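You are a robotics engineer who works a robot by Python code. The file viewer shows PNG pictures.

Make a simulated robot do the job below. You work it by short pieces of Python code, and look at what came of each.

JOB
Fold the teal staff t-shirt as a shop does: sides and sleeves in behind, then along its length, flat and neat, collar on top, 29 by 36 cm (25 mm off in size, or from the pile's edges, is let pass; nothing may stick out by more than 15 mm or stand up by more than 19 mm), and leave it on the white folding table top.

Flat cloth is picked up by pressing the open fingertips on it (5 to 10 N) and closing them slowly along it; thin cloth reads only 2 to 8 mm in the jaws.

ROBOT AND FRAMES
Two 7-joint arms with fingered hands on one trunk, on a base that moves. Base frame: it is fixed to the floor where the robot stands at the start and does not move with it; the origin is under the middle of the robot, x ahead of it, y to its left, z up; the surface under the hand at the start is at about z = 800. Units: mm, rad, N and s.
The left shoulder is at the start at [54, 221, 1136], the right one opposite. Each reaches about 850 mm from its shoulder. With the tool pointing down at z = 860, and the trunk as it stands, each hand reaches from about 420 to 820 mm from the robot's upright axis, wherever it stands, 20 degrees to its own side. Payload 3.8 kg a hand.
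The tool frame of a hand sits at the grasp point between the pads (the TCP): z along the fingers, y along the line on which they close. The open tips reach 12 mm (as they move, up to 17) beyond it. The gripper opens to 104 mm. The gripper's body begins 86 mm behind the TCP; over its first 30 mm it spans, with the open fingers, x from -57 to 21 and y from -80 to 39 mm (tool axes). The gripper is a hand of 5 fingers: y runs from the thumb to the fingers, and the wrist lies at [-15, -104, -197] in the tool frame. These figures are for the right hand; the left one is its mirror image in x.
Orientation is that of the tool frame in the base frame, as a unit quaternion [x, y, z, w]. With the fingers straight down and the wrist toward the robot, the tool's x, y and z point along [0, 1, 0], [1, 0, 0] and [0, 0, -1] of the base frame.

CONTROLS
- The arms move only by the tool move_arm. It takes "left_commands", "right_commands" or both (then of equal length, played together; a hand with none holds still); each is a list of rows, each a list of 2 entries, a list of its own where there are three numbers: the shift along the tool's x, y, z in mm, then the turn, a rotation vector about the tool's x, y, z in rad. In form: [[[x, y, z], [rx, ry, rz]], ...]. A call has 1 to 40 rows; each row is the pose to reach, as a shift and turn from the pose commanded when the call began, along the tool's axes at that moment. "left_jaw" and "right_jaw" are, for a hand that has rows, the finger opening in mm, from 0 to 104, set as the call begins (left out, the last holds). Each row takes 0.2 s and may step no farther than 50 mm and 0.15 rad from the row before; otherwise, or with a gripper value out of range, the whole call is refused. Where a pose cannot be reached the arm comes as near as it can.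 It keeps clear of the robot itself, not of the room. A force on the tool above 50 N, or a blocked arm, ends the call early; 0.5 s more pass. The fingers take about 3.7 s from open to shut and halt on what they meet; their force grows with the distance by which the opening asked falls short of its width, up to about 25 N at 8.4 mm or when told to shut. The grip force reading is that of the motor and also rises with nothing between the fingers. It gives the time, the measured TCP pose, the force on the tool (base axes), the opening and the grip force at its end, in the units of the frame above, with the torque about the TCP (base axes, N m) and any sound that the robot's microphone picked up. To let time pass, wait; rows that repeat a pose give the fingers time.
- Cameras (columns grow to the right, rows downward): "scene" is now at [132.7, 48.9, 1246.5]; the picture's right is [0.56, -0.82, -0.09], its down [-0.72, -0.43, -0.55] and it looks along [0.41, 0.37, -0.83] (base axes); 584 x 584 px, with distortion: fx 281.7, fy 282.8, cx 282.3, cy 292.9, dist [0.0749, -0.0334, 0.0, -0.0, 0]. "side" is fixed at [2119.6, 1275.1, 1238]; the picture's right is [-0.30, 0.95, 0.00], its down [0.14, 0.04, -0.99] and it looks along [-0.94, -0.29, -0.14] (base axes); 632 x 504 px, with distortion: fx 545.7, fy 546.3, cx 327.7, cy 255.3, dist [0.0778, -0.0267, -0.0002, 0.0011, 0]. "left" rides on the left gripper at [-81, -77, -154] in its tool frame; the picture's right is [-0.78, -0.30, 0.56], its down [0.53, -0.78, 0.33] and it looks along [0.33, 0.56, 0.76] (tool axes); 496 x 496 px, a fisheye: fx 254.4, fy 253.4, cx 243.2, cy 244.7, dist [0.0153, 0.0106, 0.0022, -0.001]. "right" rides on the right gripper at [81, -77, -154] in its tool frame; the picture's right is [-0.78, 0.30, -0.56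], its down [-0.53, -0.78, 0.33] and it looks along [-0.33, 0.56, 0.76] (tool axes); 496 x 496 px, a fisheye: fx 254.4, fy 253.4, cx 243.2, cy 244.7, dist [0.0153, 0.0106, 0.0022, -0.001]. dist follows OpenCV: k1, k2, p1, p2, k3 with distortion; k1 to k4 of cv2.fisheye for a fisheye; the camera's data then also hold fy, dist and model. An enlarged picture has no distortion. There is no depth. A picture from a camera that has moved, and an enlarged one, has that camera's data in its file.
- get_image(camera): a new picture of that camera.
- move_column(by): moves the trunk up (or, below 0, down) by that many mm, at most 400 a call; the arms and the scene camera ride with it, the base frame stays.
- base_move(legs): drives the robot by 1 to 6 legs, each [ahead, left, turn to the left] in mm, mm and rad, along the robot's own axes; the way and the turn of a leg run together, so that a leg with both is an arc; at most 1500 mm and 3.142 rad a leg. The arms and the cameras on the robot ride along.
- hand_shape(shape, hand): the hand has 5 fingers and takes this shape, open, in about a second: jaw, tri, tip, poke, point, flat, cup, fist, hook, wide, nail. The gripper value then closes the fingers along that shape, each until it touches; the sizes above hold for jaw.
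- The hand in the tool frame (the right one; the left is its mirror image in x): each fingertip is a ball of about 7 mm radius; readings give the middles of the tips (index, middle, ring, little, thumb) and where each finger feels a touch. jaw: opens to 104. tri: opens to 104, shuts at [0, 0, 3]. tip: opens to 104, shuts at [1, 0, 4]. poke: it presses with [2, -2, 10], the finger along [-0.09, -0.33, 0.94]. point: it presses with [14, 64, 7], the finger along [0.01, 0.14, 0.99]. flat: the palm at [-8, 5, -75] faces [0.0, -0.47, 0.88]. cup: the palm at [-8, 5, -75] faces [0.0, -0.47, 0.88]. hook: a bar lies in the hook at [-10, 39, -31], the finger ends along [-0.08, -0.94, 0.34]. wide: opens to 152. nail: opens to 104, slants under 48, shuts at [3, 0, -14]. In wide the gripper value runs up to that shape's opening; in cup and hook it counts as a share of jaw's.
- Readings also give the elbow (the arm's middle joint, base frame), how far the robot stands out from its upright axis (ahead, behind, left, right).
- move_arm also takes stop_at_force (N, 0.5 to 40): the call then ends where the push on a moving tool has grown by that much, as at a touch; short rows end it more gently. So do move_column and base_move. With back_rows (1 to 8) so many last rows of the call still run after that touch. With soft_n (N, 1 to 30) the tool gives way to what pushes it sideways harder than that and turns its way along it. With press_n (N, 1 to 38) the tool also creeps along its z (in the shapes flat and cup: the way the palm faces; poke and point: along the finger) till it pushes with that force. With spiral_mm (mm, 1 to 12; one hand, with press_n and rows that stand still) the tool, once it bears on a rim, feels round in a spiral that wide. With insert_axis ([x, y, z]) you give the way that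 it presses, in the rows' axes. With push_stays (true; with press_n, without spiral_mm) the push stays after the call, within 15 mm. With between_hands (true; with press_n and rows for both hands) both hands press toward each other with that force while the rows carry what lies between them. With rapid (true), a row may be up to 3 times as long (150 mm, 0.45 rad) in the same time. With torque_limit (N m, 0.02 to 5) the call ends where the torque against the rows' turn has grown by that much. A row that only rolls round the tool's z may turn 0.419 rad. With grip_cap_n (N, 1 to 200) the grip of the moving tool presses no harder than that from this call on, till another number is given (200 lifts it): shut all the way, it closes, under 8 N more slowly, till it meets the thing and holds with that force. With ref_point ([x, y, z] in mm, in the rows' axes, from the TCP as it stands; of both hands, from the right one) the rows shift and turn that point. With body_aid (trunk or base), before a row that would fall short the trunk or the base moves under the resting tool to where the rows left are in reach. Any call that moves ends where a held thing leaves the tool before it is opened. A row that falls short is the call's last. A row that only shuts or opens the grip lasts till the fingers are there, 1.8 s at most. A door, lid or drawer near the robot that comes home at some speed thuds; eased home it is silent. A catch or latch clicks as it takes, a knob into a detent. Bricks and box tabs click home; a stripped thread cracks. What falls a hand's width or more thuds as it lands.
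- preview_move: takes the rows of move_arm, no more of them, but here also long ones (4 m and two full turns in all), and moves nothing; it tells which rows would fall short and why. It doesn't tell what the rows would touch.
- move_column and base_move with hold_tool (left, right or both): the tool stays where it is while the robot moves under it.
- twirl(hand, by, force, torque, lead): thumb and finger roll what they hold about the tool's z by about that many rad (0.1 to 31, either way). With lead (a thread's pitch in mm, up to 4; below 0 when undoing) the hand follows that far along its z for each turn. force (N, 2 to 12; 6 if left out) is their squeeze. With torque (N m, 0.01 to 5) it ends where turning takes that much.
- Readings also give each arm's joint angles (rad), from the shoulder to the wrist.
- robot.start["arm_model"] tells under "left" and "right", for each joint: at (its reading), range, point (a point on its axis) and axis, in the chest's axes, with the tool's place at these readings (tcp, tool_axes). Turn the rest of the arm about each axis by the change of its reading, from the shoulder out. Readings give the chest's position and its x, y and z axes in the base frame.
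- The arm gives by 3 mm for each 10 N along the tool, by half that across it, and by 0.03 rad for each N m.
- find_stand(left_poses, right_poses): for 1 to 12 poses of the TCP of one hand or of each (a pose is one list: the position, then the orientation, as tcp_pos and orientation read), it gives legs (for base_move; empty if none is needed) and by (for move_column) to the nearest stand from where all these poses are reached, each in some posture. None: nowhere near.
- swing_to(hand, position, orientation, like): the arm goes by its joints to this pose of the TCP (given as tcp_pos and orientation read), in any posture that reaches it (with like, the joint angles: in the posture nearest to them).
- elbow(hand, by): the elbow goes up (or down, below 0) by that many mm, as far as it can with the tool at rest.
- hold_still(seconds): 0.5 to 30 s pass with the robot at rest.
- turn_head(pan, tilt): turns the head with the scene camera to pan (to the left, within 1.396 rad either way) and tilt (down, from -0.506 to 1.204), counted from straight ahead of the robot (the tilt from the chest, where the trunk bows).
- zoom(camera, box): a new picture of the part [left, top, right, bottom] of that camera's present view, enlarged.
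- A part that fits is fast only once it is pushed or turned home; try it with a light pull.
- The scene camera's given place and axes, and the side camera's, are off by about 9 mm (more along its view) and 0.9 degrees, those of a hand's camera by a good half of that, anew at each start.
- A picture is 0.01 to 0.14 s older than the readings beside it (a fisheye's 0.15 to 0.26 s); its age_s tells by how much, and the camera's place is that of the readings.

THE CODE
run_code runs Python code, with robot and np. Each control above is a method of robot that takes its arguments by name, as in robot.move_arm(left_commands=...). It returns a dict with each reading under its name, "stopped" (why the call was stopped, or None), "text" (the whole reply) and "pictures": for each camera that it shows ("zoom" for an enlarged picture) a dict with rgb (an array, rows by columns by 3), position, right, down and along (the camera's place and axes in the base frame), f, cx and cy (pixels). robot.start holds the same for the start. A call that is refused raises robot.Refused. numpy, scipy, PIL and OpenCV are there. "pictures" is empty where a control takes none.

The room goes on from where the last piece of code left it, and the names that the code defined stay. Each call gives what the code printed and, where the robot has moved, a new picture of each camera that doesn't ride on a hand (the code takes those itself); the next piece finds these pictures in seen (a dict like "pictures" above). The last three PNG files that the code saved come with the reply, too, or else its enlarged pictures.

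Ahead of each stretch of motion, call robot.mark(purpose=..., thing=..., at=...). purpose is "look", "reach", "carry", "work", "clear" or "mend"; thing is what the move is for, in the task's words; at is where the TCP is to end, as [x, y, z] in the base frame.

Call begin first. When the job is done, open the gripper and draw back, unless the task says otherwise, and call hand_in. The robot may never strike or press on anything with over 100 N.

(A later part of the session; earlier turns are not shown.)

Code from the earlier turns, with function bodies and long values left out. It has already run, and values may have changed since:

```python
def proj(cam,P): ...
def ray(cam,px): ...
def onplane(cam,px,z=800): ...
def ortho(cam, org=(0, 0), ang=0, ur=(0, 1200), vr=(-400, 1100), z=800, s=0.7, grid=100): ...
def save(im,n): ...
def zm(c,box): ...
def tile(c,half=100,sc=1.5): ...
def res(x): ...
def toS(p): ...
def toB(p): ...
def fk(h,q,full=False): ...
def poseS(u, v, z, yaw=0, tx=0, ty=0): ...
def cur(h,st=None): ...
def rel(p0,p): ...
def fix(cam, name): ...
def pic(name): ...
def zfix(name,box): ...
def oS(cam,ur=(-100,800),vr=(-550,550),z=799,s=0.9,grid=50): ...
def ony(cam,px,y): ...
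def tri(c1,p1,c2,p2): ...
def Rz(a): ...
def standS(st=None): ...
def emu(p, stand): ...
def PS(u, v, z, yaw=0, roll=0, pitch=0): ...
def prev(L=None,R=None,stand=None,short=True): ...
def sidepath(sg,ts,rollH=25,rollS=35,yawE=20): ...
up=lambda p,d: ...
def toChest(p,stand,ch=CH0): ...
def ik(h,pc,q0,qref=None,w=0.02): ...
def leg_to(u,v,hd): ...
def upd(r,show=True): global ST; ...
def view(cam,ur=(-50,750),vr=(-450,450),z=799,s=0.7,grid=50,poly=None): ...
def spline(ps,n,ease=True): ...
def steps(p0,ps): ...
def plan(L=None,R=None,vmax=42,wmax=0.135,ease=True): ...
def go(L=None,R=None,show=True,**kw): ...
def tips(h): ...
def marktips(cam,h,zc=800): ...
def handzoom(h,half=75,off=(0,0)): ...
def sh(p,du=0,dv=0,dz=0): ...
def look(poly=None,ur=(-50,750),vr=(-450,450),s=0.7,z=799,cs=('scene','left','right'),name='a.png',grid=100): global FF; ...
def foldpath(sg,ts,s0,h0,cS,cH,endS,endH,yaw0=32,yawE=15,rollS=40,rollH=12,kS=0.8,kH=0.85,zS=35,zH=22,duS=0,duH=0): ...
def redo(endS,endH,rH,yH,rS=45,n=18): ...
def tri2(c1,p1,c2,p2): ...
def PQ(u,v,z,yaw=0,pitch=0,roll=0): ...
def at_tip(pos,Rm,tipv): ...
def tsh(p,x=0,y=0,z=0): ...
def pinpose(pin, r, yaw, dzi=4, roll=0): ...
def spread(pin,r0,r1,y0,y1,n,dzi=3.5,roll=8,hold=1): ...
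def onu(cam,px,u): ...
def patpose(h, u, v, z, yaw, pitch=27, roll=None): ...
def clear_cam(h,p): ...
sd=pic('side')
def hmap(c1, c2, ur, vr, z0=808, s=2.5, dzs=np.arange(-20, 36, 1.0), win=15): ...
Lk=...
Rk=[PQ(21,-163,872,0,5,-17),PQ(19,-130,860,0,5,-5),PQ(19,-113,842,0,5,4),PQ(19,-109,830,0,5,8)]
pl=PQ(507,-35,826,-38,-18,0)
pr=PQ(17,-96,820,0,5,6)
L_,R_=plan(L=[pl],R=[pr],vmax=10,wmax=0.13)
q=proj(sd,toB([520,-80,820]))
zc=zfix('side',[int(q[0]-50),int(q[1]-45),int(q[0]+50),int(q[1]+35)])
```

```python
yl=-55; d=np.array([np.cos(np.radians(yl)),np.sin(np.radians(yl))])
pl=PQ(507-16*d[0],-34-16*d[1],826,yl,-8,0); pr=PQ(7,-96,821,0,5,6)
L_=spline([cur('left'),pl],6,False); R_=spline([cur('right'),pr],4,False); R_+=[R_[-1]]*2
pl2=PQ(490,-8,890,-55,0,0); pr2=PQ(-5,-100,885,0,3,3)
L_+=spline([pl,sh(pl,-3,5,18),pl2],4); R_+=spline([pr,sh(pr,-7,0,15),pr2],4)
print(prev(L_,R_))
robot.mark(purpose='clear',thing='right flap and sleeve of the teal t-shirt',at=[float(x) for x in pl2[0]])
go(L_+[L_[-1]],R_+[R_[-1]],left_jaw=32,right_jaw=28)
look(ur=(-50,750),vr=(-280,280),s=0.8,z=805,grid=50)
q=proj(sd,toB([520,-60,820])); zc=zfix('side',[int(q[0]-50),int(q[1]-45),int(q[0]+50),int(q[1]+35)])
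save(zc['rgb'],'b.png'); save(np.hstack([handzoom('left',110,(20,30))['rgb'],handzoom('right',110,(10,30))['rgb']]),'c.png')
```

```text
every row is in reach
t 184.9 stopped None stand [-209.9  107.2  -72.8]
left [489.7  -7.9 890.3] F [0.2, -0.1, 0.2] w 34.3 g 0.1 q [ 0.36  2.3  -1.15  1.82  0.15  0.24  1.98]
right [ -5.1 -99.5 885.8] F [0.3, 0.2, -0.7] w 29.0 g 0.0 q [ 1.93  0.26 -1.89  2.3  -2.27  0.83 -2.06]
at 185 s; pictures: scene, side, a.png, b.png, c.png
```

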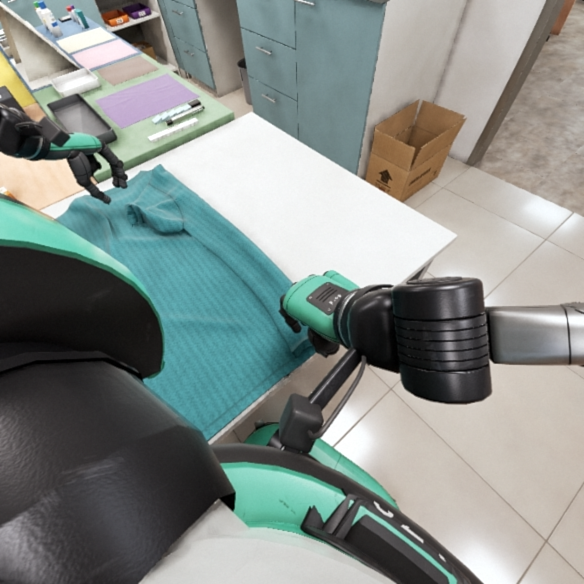

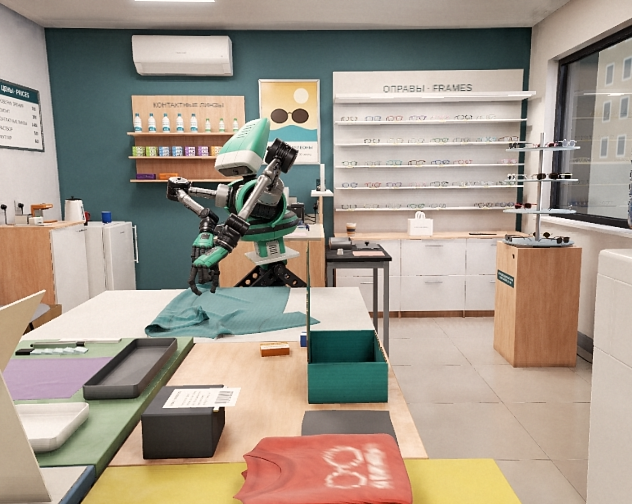

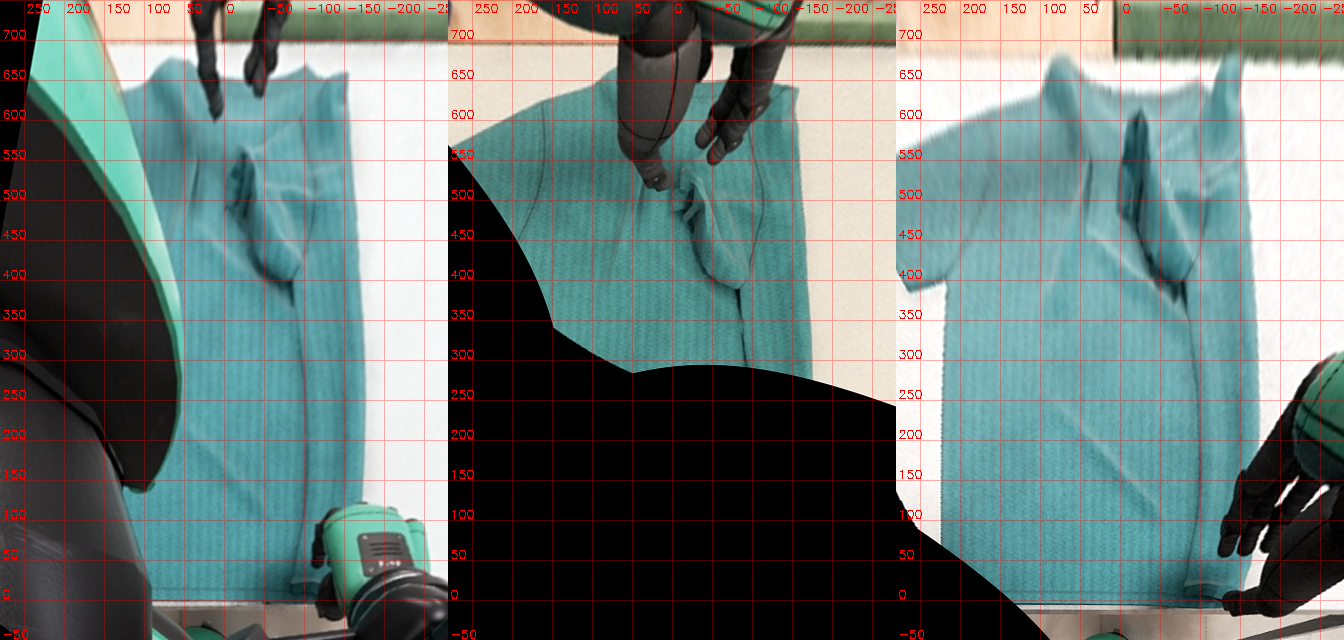

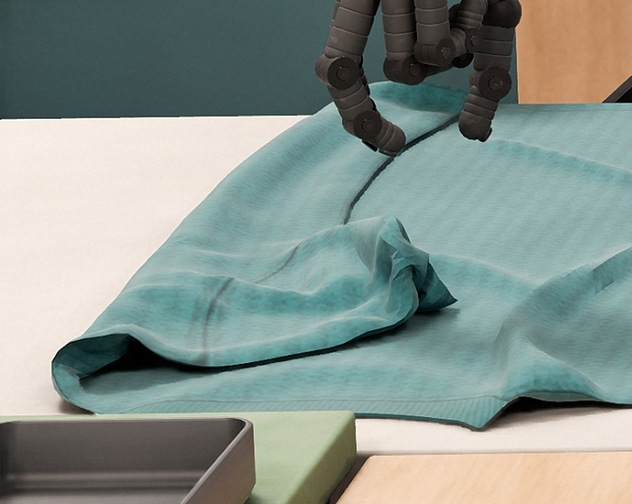

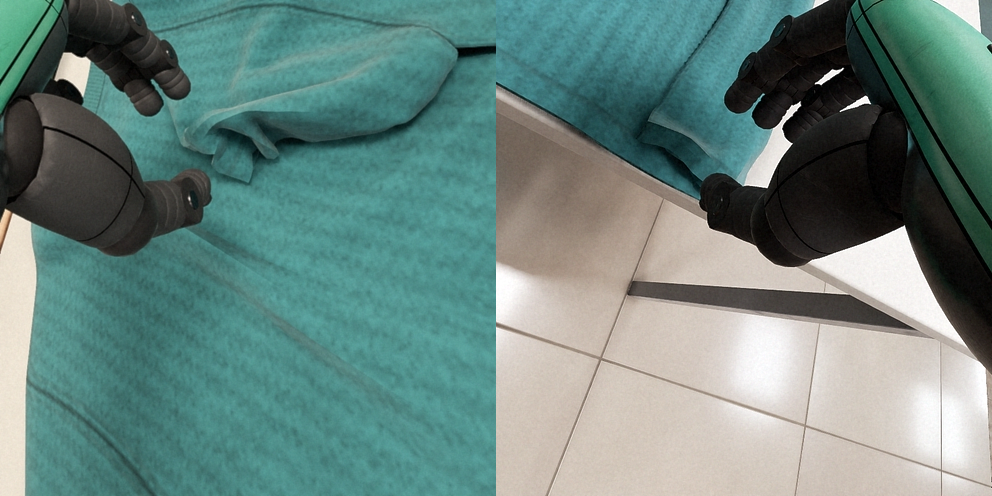

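```python
Lc=pic('left'); Sc=pic('scene')
q=proj(Lc,toB([500,-25,815])); za=zfix('left',[int(q[0]-45),int(q[1]-45),int(q[0]+45),int(q[1]+45)])
q=proj(Sc,toB([495,-30,815])); zb=zfix('scene',[int(q[0]-28),int(q[1]-28),int(q[0]+28),int(q[1]+28)])
q=proj(sd,toB([520,-25,818])); zc=zfix('side',[int(q[0]-22),int(q[1]-18),int(q[0]+22),int(q[1]+18)])
save(za['rgb'],'a.png'); save(zb['rgb'],'b.png'); save(zc['rgb'],'c.png')
```

```text
at 185 s; pictures: a.png, b.png, c.png
```

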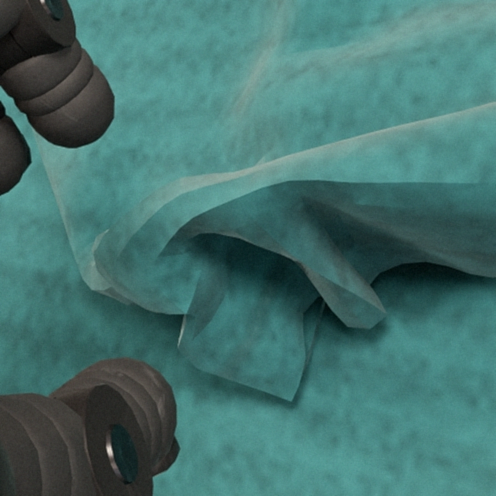

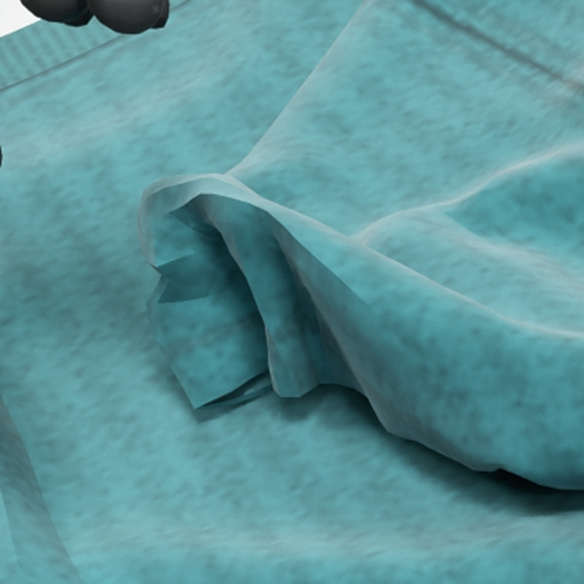

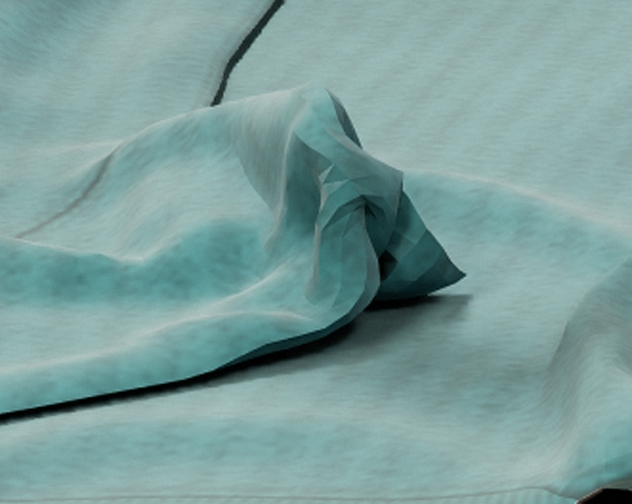

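```python
print('tip',tri2(za,(293,401),zb,(195,408)),tri2(za,(293,401),zc,(465,275)))
print('c2',tri2(za,(180,352),zb,(149,330)))
print('pleat',tri2(za,(368,327),zb,(285,397)))
print('crest',tri2(za,(245,172),zb,(262,197)),tri2(za,(245,172),zc,(315,88)))
print('edge',tri2(za,(100,240),zb,(143,200)),tri2(za,(100,240),zc,(345,185)))
save(np.hstack([view(za,(440,580),(-100,50),808,4,20),view(zb,(440,580),(-100,50),808,4,20)]),'a.png')
```

```text
tip (array([485.5,   2. , 809.2]), np.float64(2.2)) (array([488.1,   0.9, 804.5]), np.float64(4.2))
c2 (array([507.7,  -1.1, 815.4]), np.float64(0.3))
pleat (array([473. , -14.1, 810.2]), np.float64(2.7))
crest (array([485.2, -33.4, 845.4]), np.float64(2.6)) (array([484.6, -32.5, 846.2]), np.float64(1.1))
edge (array([516.9, -16.6, 837. ]), np.float64(2.1)) (array([520. , -19. , 833.1]), np.float64(1.7))
at 185 s; pictures: a.png
```

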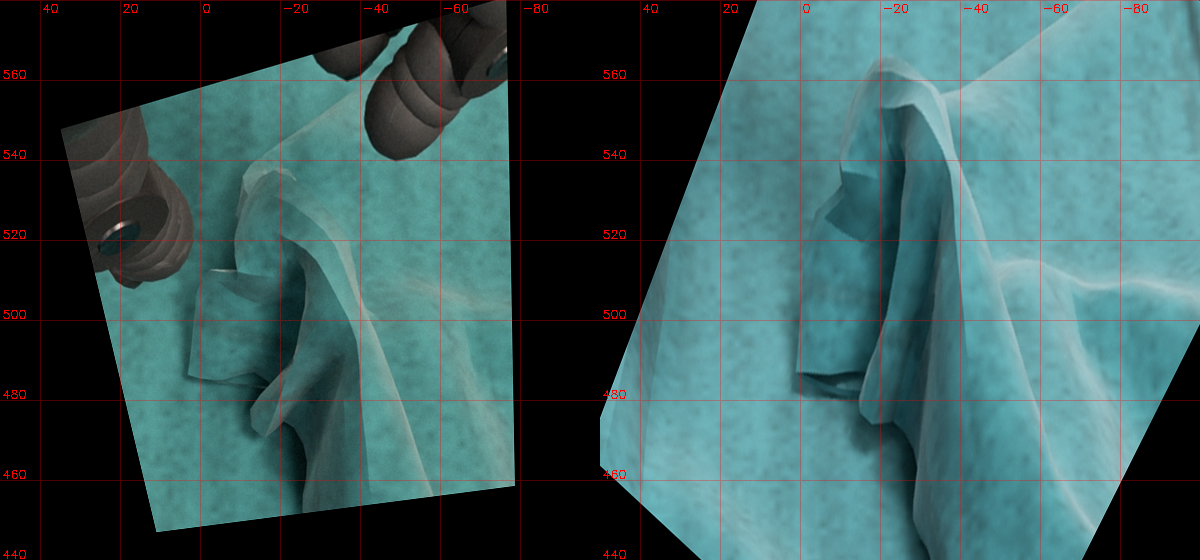

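```python
yl=-95; d=np.array([np.cos(np.radians(yl)),np.sin(np.radians(yl))])
T=np.array([497.,-10.]); c=T+26.5*d
pl=PQ(c[0],c[1],816.5,yl,0,0)
L_,_=plan(L=[PQ(c[0],c[1]+2,868,yl+5,0,0),PQ(c[0],c[1]+2,840,yl,0,0),pl],vmax=22)
print(len(L_),prev(L_))
robot.mark(purpose='work',thing='cuff of the right sleeve of the teal t-shirt',at=[float(x) for x in pl[0]])
go(L_,left_jaw=38,show=False)
r=go([cur('left')]*5,press_n=6)
print(tips('left').round(1))
z0=handzoom('left',70)
q=proj(sd,toB([520,-15,818])); zc=zfix('side',[int(q[0]-30),int(q[1]-26),int(q[0]+30),int(q[1]+22)])
save(z0['rgb'],'a.png'); save(zc['rgb'],'b.png')
```

```text
10 every row is in reach
t 188.6 stopped None stand [-209.9  107.2  -72.8]
left [494.7 -36.6 809.2] F [-0.1, 0.4, 3.6] w 39.2 g 0.1 q [ 0.37  1.87 -1.06  1.35 -0.09  0.72  1.5 ]
right [ -5.7 -99.3 885.9] F [0.3, 0.2, -0.7] w 29.0 g 0.1 q [ 1.93  0.26 -1.89  2.3  -2.27  0.83 -2.06]
  > left_mean force: [-0.04, 0.2, 1.38]
  > right_mean force: [0.29, 0.28, -0.61]
[[484.5 -62.  805.5]
 [501.3 -64.1 806.4]
 [520.9 -32.3 864.8]
 [532.4 -31.8 870.5]
 [497.3  -9.5 806.4]]
at 189 s; pictures: scene, side, a.png, b.png
```

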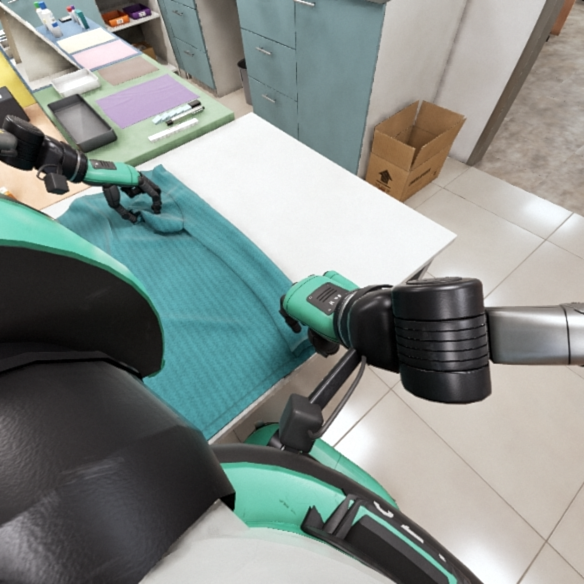

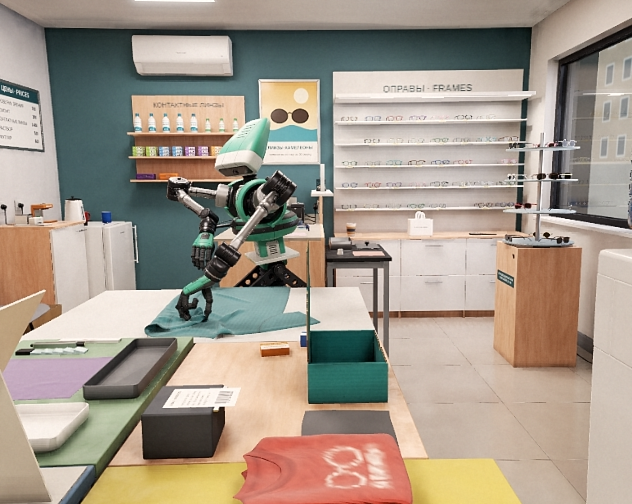

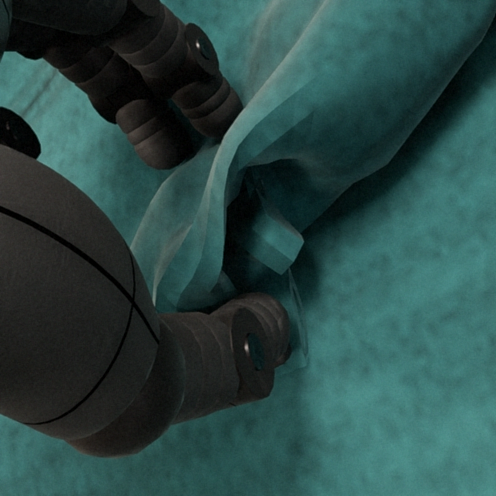

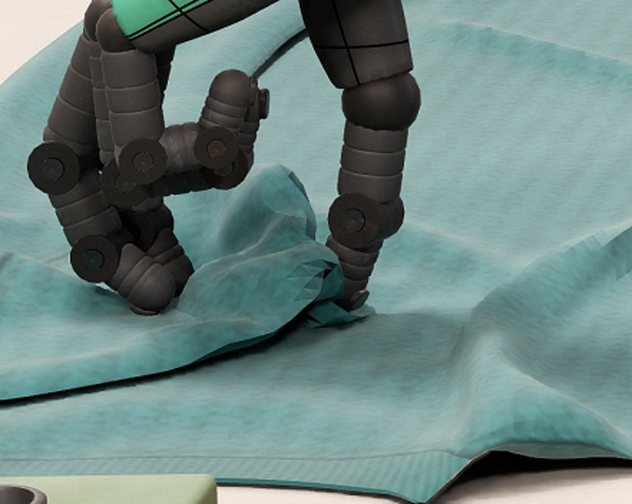

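```python
p0=cur('left')
L_=[sh(p0,-d[0]*15.5*min(1,(i+1)/5.5),-d[1]*15.5*min(1,(i+1)/5.5),0) for i in range(6)]
r=go(L_,left_jaw=70,press_n=5)
print(tips('left').round(1))
z0=handzoom('left',80)
q=proj(sd,toB([520,-5,818])); zc=zfix('side',[int(q[0]-35),int(q[1]-30),int(q[0]+35),int(q[1]+26)])
save(z0['rgb'],'a.png'); save(zc['rgb'],'b.png')
```

```text
t 190.4 stopped None stand [-209.9  107.2  -72.8]
left [495.9 -22.4 807.8] F [0.3, -1.1, 4.0] w 38.8 g 2.2 q [ 0.4   1.88 -1.12  1.35 -0.04  0.74  1.44]
right [ -5.2 -99.9 885.6] F [-0.1, 0.4, -0.7] w 29.0 g 0.1 q [ 1.93  0.26 -1.9   2.3  -2.27  0.83 -2.06]
[[484.7 -48.4 805.2]
 [502.8 -45.9 804.9]
 [520.7 -17.2 869.8]
 [532.3 -17.2 874.5]
 [496.7   0.4 805.8]]
at 191 s; pictures: scene, side, a.png, b.png
```

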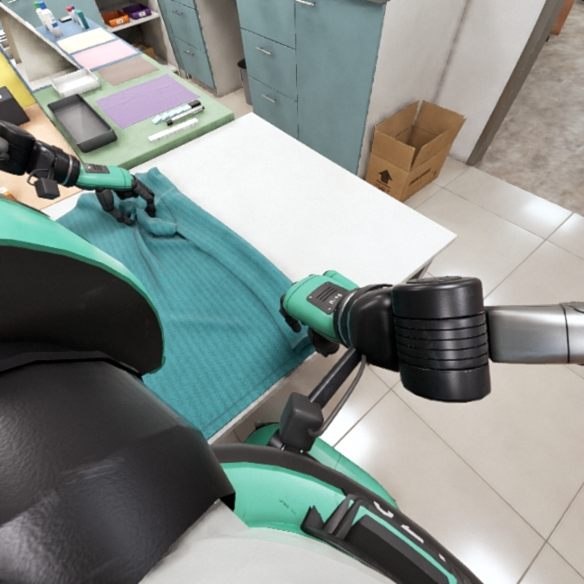

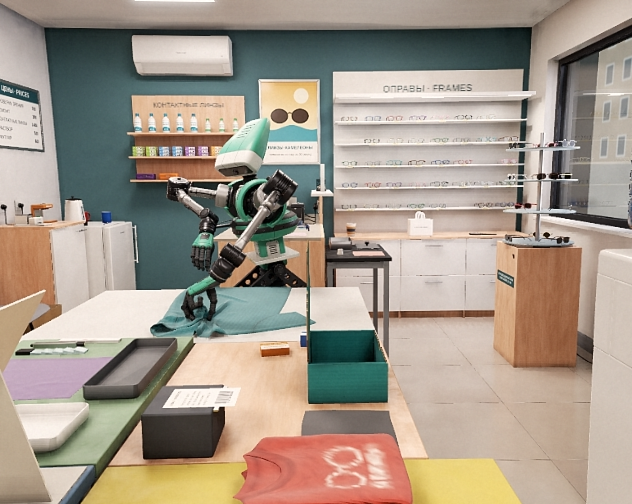

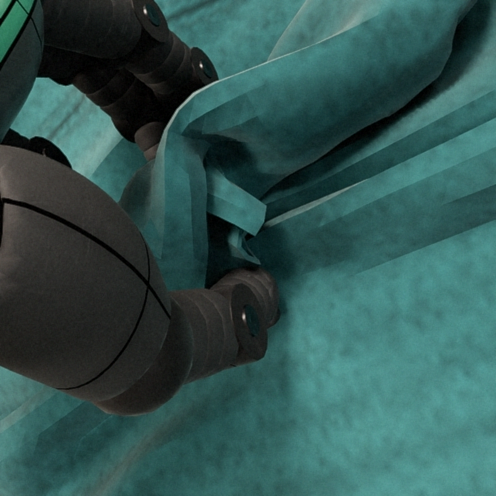

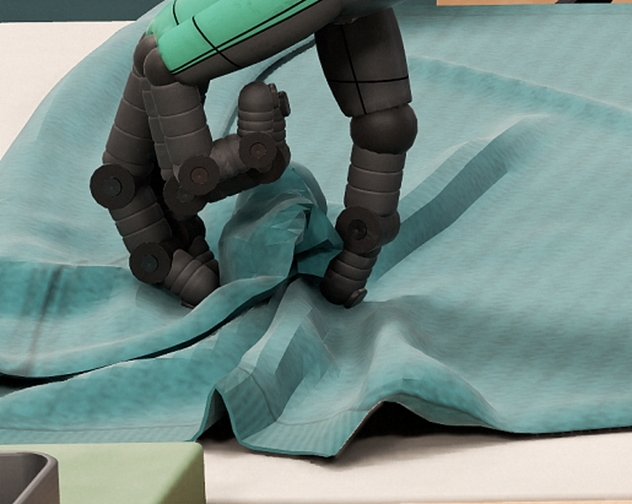

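```python
print(r['text'])
look(ur=(-50,750),vr=(-280,400),s=0.8,z=803,grid=50)
q=proj(sd,toB([520,40,810])); zc=zfix('side',[int(q[0]-100),int(q[1]-90),int(q[0]+100),int(q[1]+70)])
save(zc['rgb'],'b.png'); save(np.hstack([FF['left']['rgb'],FF['right']['rgb']]),'c.png')
```

```text
time: 190.4
left_tcp_pos: [677.1, 414.7, 807.8]
left_orientation: [0.993, 0.12, -0.001, 0.004]
left_force: [0.3, -1.1, 4.0]
left_moment: [-0.12, 0.03, 0.0]
left_gripper_width: 38.8
left_finger_force: 2.2
left_shape: tri
left_fingertips: [[-8.9, 26.9, 2.8], [8.9, 22.8, 3.0], [24.0, -6.9, -62.1], [35.6, -7.9, -66.9], [-1.2, -22.8, 1.8]]
left_joint angles: [0.401, 1.883, -1.122, 1.349, -0.042, 0.74, 1.436]
left_elbow: [406.9, 568.9, 1201.0]
right_tcp_pos: [227.8, 179.5, 885.6]
right_orientation: [0.582, 0.812, 0.007, 0.034]
right_force: [-0.1, 0.4, -0.7]
right_moment: [-0.03, -0.06, -0.03]
right_gripper_width: 29.0
right_finger_force: 0.1
right_shape: jaw
right_fingertips: [[5.2, 20.8, 4.0], [-11.0, 22.8, 2.7], [-27.3, 20.8, 0.5], [-43.6, 22.3, -11.3], [0.4, -22.5, 3.2]]
right_joint angles: [1.932, 0.262, -1.895, 2.299, -2.267, 0.827, -2.063]
right_elbow: [-55.0, -118.0, 1185.9]
left joints allow a turn about the tool's z of: [5.236, -3.84]
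trunk travel left (down, up): [-215.0, 242.0]
robot x, y, heading: [-32.8, 309.4, -0.942]
stands out: [410.0, 370.0, 740.0, 360.0]
chest position: [-25.8, 302.4, 1141.3]
chest axes: [[0.5767, -0.8024, -0.1534], [0.8121, 0.5836, 0.0003], [0.0893, -0.1248, 0.9882]]
head pan, tilt: [0.602, 0.862]
at 191 s; pictures: a.png, b.png, c.png
```

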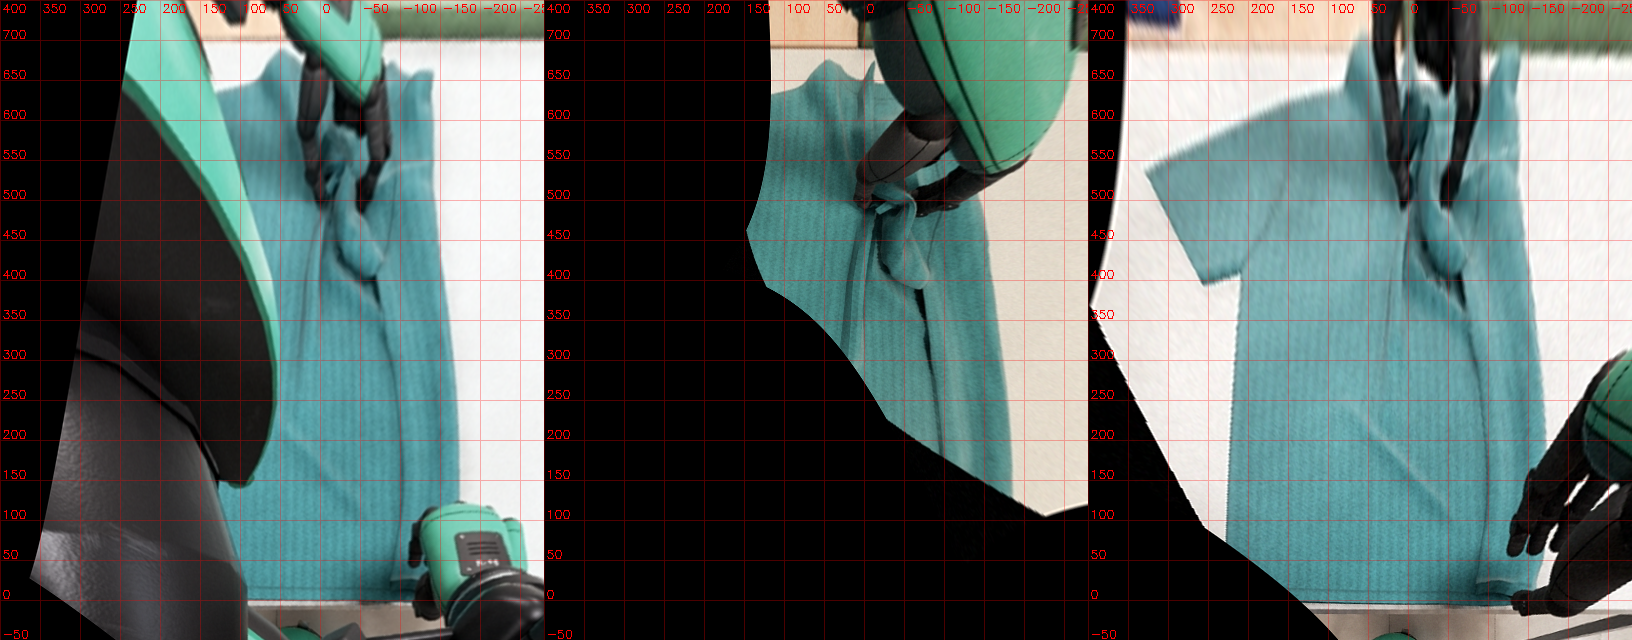

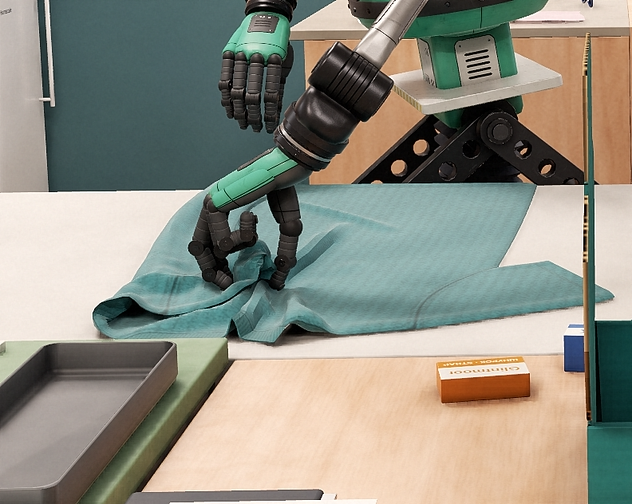

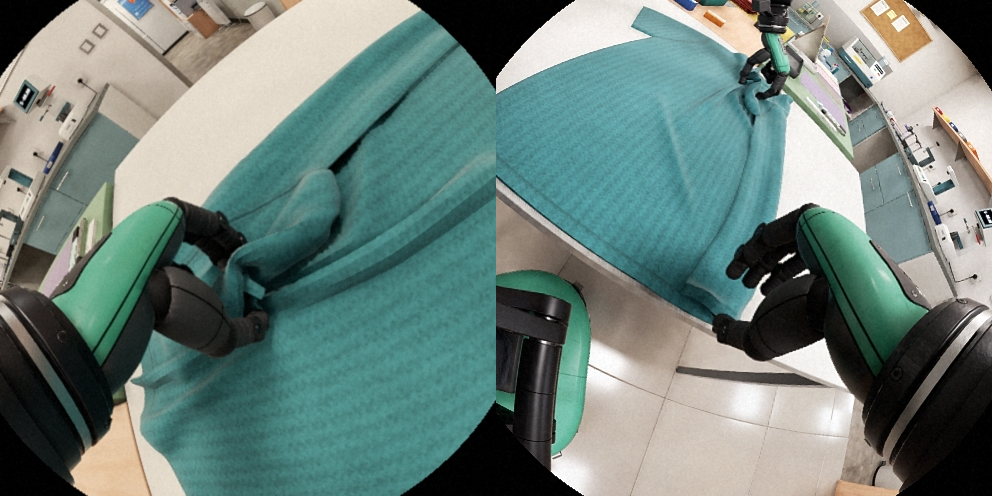

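```python
p0=cur('left')
L_=[sh(p0,0.3*(i+1)/8,3*(i+1)/8,0.8*min(1,(i+1)/3)) for i in range(8)]
p1=L_[-1]
L_+=[up(p1,8),up(p1,28),up(p1,55),up(p1,70)]
robot.mark(purpose='mend',thing='back of the teal t-shirt',at=[float(x) for x in p1[0]])
r=go(L_+[L_[-1]],left_jaw=104)
look(ur=(-50,750),vr=(-280,400),s=0.8,z=803,grid=50)
q=proj(sd,toB([520,40,810])); zc=zfix('side',[int(q[0]-100),int(q[1]-90),int(q[0]+100),int(q[1]+70)])
save(zc['rgb'],'b.png'); save(np.hstack([FF['left']['rgb'],handzoom('left',70,(25,35))['rgb']]),'c.png')
```

```text
t 195.3 stopped None stand [-209.9  107.2  -72.8]
left [496.6 -18.7 875.9] F [0.0, 0.1, 0.1] w 102.5 g 0.0 q [ 0.4   2.05 -1.08  1.42 -0.04  0.81  1.52]
right [ -5.2 -99.6 885.5] F [-0.3, 0.2, -0.9] w 29.0 g 0.0 q [ 1.93  0.26 -1.89  2.3  -2.27  0.83 -2.06]
at 195 s; pictures: scene, side, a.png, b.png, c.png
```

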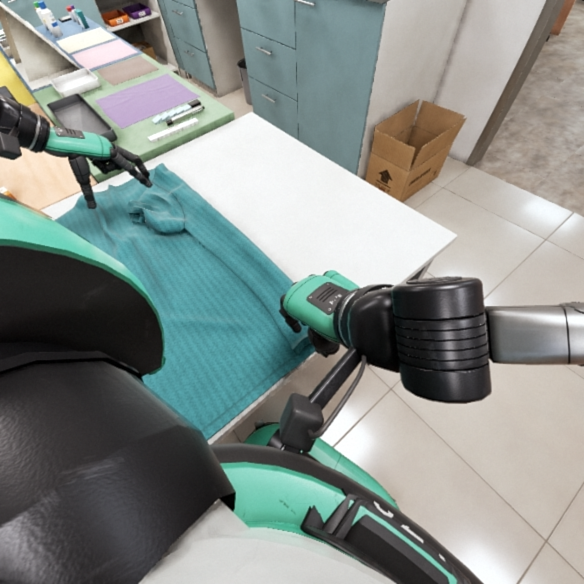

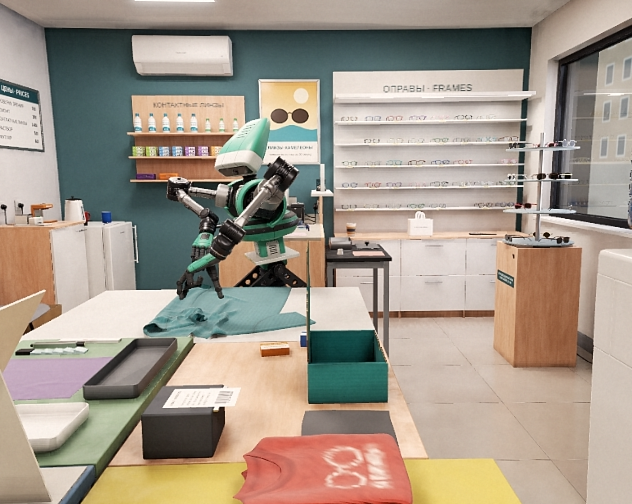

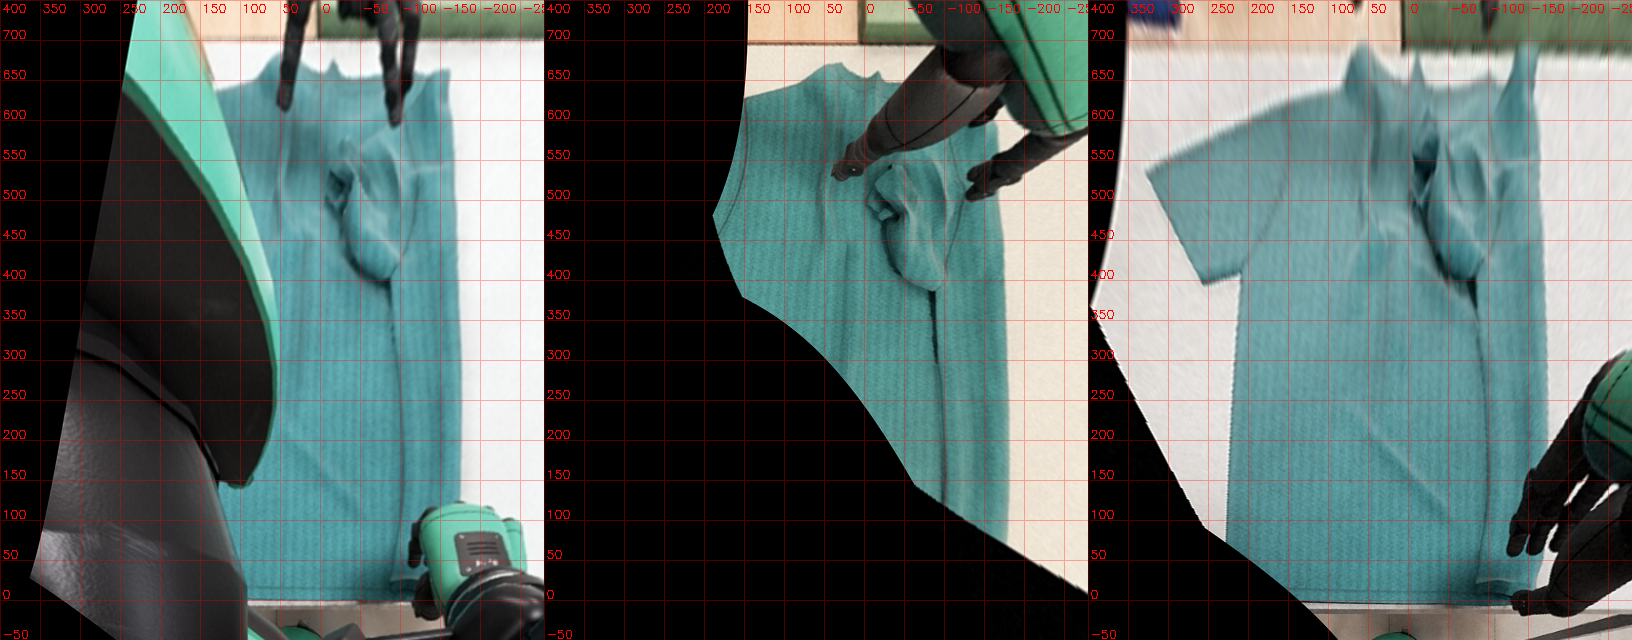

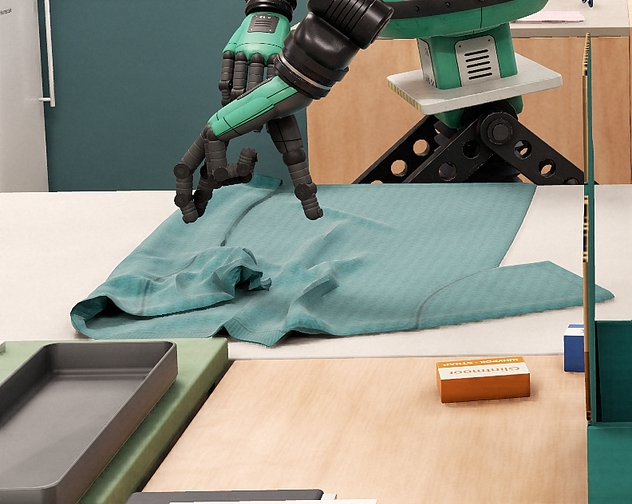

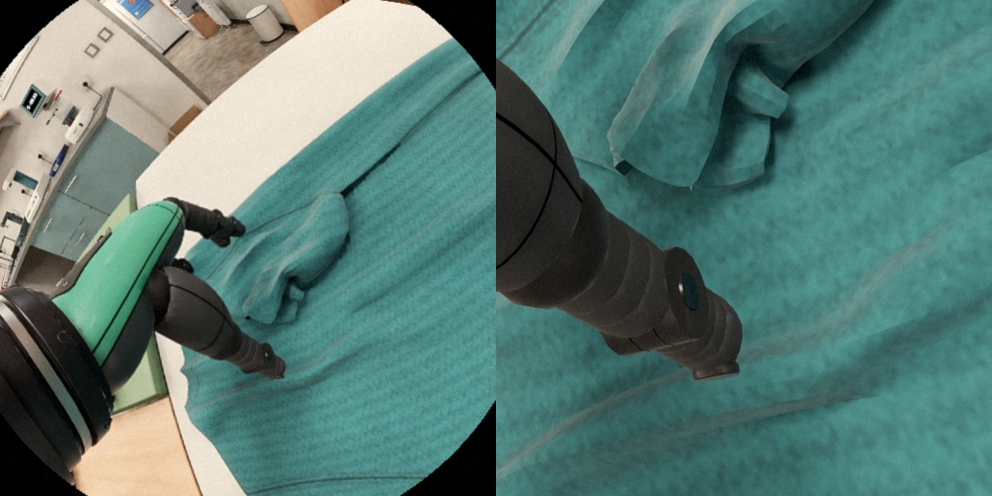

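```python
hov=patpose('left',528,-32,880,5,24)
pp=patpose('left',532,-30,816,8,25)
print(toS(hov[0]),toS(pp[0]))
mid=PQ(440,-35,890,0,10,0)
L_,_=plan(L=[mid],vmax=40,wmax=0.145)
print(len(L_),prev(L_+[hov,pp]))
```

```text
[442.01 -49.28 824.52] [448.   -51.62 759.01]
16 every row is in reach
at 195 s; pictures: scene, side
```

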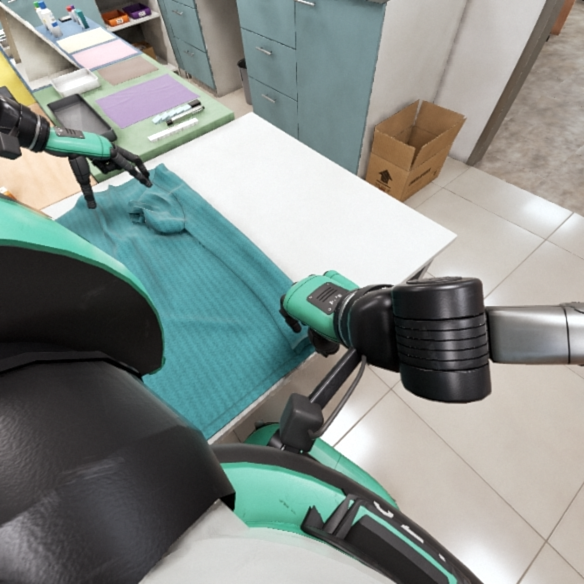

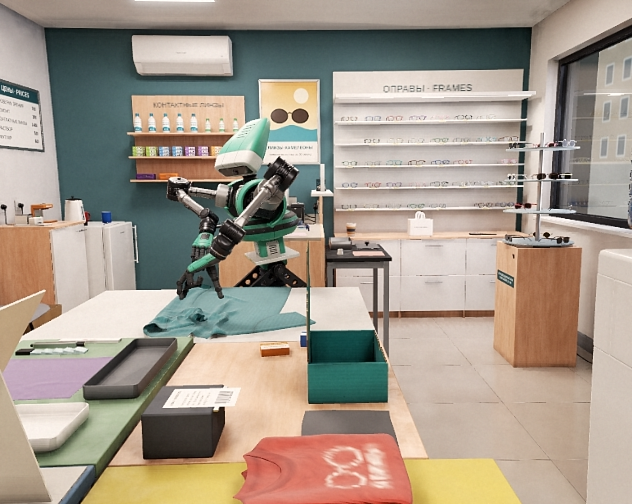

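```python
yl=-78
hov=patpose('left',503,-42,868,yl,22)
pp=patpose('left',503,-45,815,yl,25)
print(toS(hov[0]),toS(pp[0]),clear_cam('left',pp))
L_,_=plan(L=[hov,pp],vmax=35,wmax=0.13)
pv=prev(L_); print(len(L_),pv)
if 'every row' in pv:
    robot.mark(purpose='work',thing='right sleeve of the teal t-shirt',at=[float(x) for x in pp[0]])
    upd(robot.hand_shape(shape='flat',hand='left'),False)
    L_,_=plan(L=[hov,pp],vmax=35,wmax=0.13)
    go(L_,show=False)
    r=go([cur('left')]*7,press_n=15)
    print(tips('left').round(1))
    q=proj(sd,toB([520,-20,818])); zc=zfix('side',[int(q[0]-50),int(q[1]-45),int(q[0]+50),int(q[1]+35)])
    save(zc['rgb'],'b.png')
```

```text
[474.98  43.09 815.59] [475.58  37.28 758.01] (array([361., 149., 861.]), array([443., 212., 893.]))
7 every row is in reach
t 200.1 stopped None stand [-209.9  107.2  -72.8]
left [476.2  37.2 739. ] F [-0.7, -0.5, 9.5] w 95.9 g 0.1 q [ 1.46  1.92 -2.36  1.41  0.79  0.78  0.57]
right [ -6.3 -99.6 885.7] F [-0.2, 0.4, -0.7] w 29.0 g 0.1 q [ 1.93  0.26 -1.9   2.3  -2.27  0.83 -2.06]
  > left_mean force: [-0.83, 0.19, 5.21]
  > right_mean force: [-0.15, 0.38, -0.85]
[[477.1 -39.3 806.4]
 [503.5 -46.5 807.1]
 [522.9 -31.  805.6]
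 [539.   -2.4 806.6]
 [438.7  -2.6 806.5]]
at 201 s; pictures: scene, side, b.png
```

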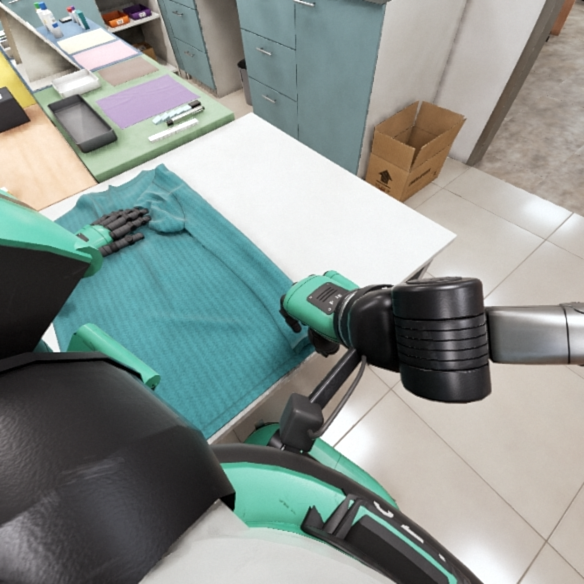

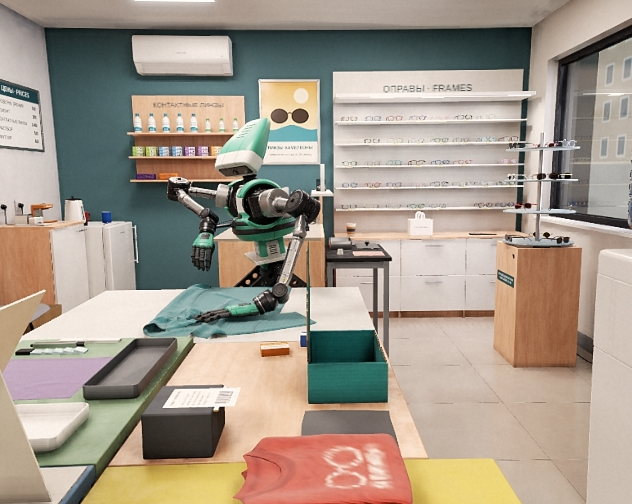

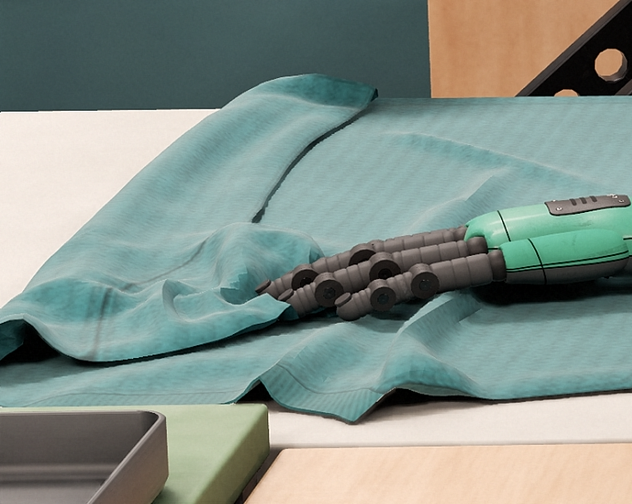

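```python
p0=cur('left')
L_=[up(p0,12),up(p0,35),up(p0,60),up(p0,72)]
robot.mark(purpose='clear',thing='right sleeve of the teal t-shirt',at=[float(x) for x in L_[-1][0]])
go(L_+[L_[-1]])
q=proj(sd,toB([520,-50,818])); zc=zfix('side',[int(q[0]-45),int(q[1]-40),int(q[0]+45),int(q[1]+32)])
save(zc['rgb'],'b.png')
Lc=pic('left'); Sc=pic('scene')
q=proj(Lc,toB([490,-45,812])); za=zfix('left',[int(q[0]-70),int(q[1]-70),int(q[0]+70),int(q[1]+70)])
q=proj(Sc,toB([490,-50,812])); zb=zfix('scene',[int(q[0]-42),int(q[1]-42),int(q[0]+42),int(q[1]+42)])
save(np.hstack([za['rgb'],zb['rgb'][44:540]]),'a.png')
```

```text
t 202.2 stopped None stand [-209.9  107.2  -72.8]
left [476.5  37.4 806.5] F [-0.6, 0.2, -0.1] w 0.0 g 0.1 q [ 1.24  2.09 -2.01  1.59  0.62  0.68  0.75]
right [ -5.4 -99.5 885.6] F [0.2, 0.6, -0.8] w 29.0 g 0.2 q [ 1.93  0.26 -1.89  2.3  -2.27  0.83 -2.06]
at 202 s; pictures: scene, side, b.png, a.png
```

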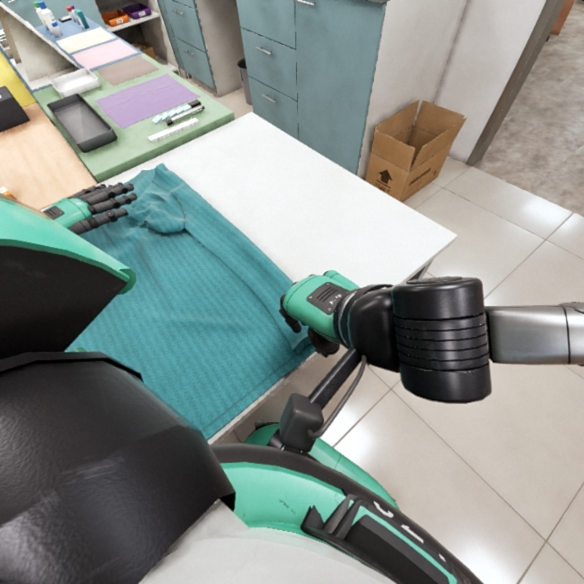

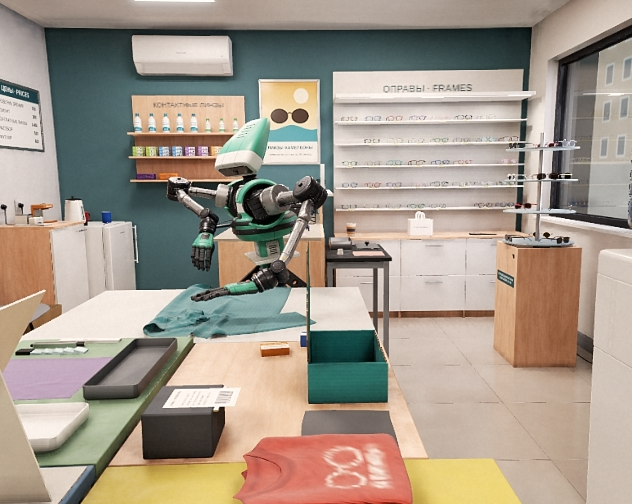

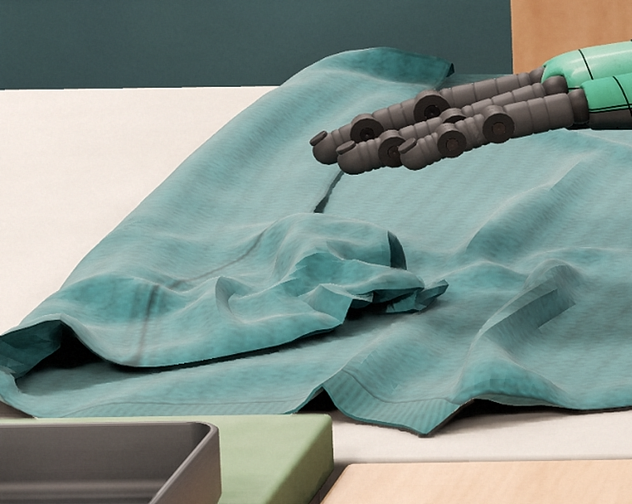

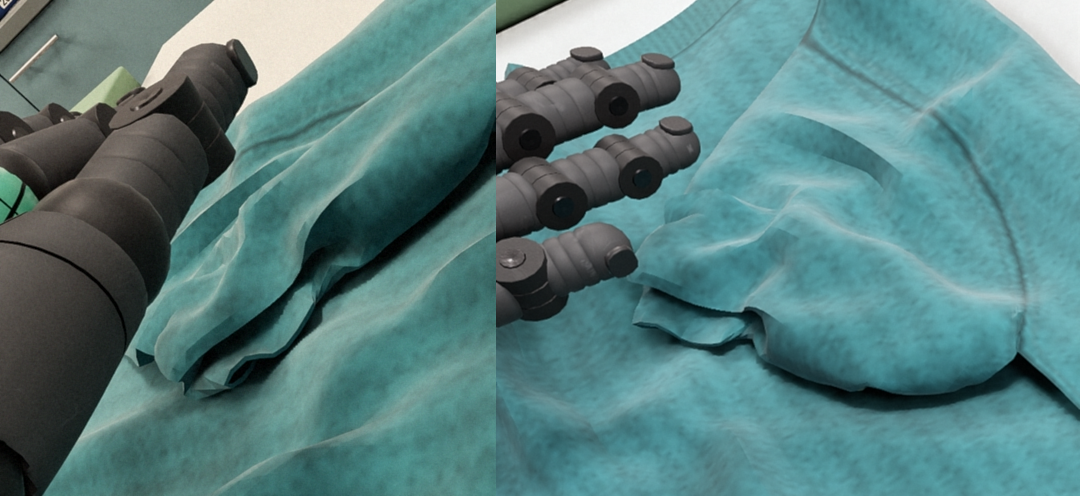

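```python
def pat(h,u,v,yaw,pitch=24,z0=812,hz=50,n=5,F=14,lift=True,thing='teal t-shirt',vmax=38):
    hov=patpose(h,u,v,z0+hz-8,yaw,pitch); pp=patpose(h,u,v,z0,yaw,pitch)
    kw={'L':[hov,pp]} if h=='left' else {'R':[hov,pp]}
    L_,R_=plan(vmax=vmax,wmax=0.135,**kw); pv=prev(L_,R_)
    if 'every row' not in pv: print(pv); return False
    robot.mark(purpose='work',thing=thing,at=[float(x) for x in pp[0]])
    go(L_,R_,show=False)
    rows=[cur(h)]*n
    r=upd(robot.move_arm(**{h+'_commands':[rel(cur(h),p) for p in rows]},press_n=F),False)
    print('pat',u,v,'F',r[h+'_force'],'tipz',tips(h)[:,2].round(0),r['stopped'])
    if lift:
        p0=cur(h); ps=[up(p0,14),up(p0,40),up(p0,hz+14)]
        go(ps if h=='left' else None,ps if h=='right' else None,show=False)
    return True
pat('left',445,-76,-78,thing='right sleeve of the teal t-shirt',n=6)
pat('left',618,-158,-80,thing='right shoulder of the teal t-shirt',n=6)
q=proj(sd,toB([520,-60,818])); zc=zfix('side',[int(q[0]-55),int(q[1]-48),int(q[0]+55),int(q[1]+40)])
save(zc['rgb'],'b.png')
look(ur=(-50,750),vr=(-280,400),s=0.8,z=803,grid=50,cs=('scene','right'))
```

```text
pat 445 -76 F [-0.3, -0.8, 8.4] tipz [811. 806. 807. 809. 806.] None
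pat 618 -158 F [-1.3, 0.2, 8.4] tipz [805. 803. 803. 807. 804.] None
at 212 s; pictures: scene, side, b.png, a.png
```

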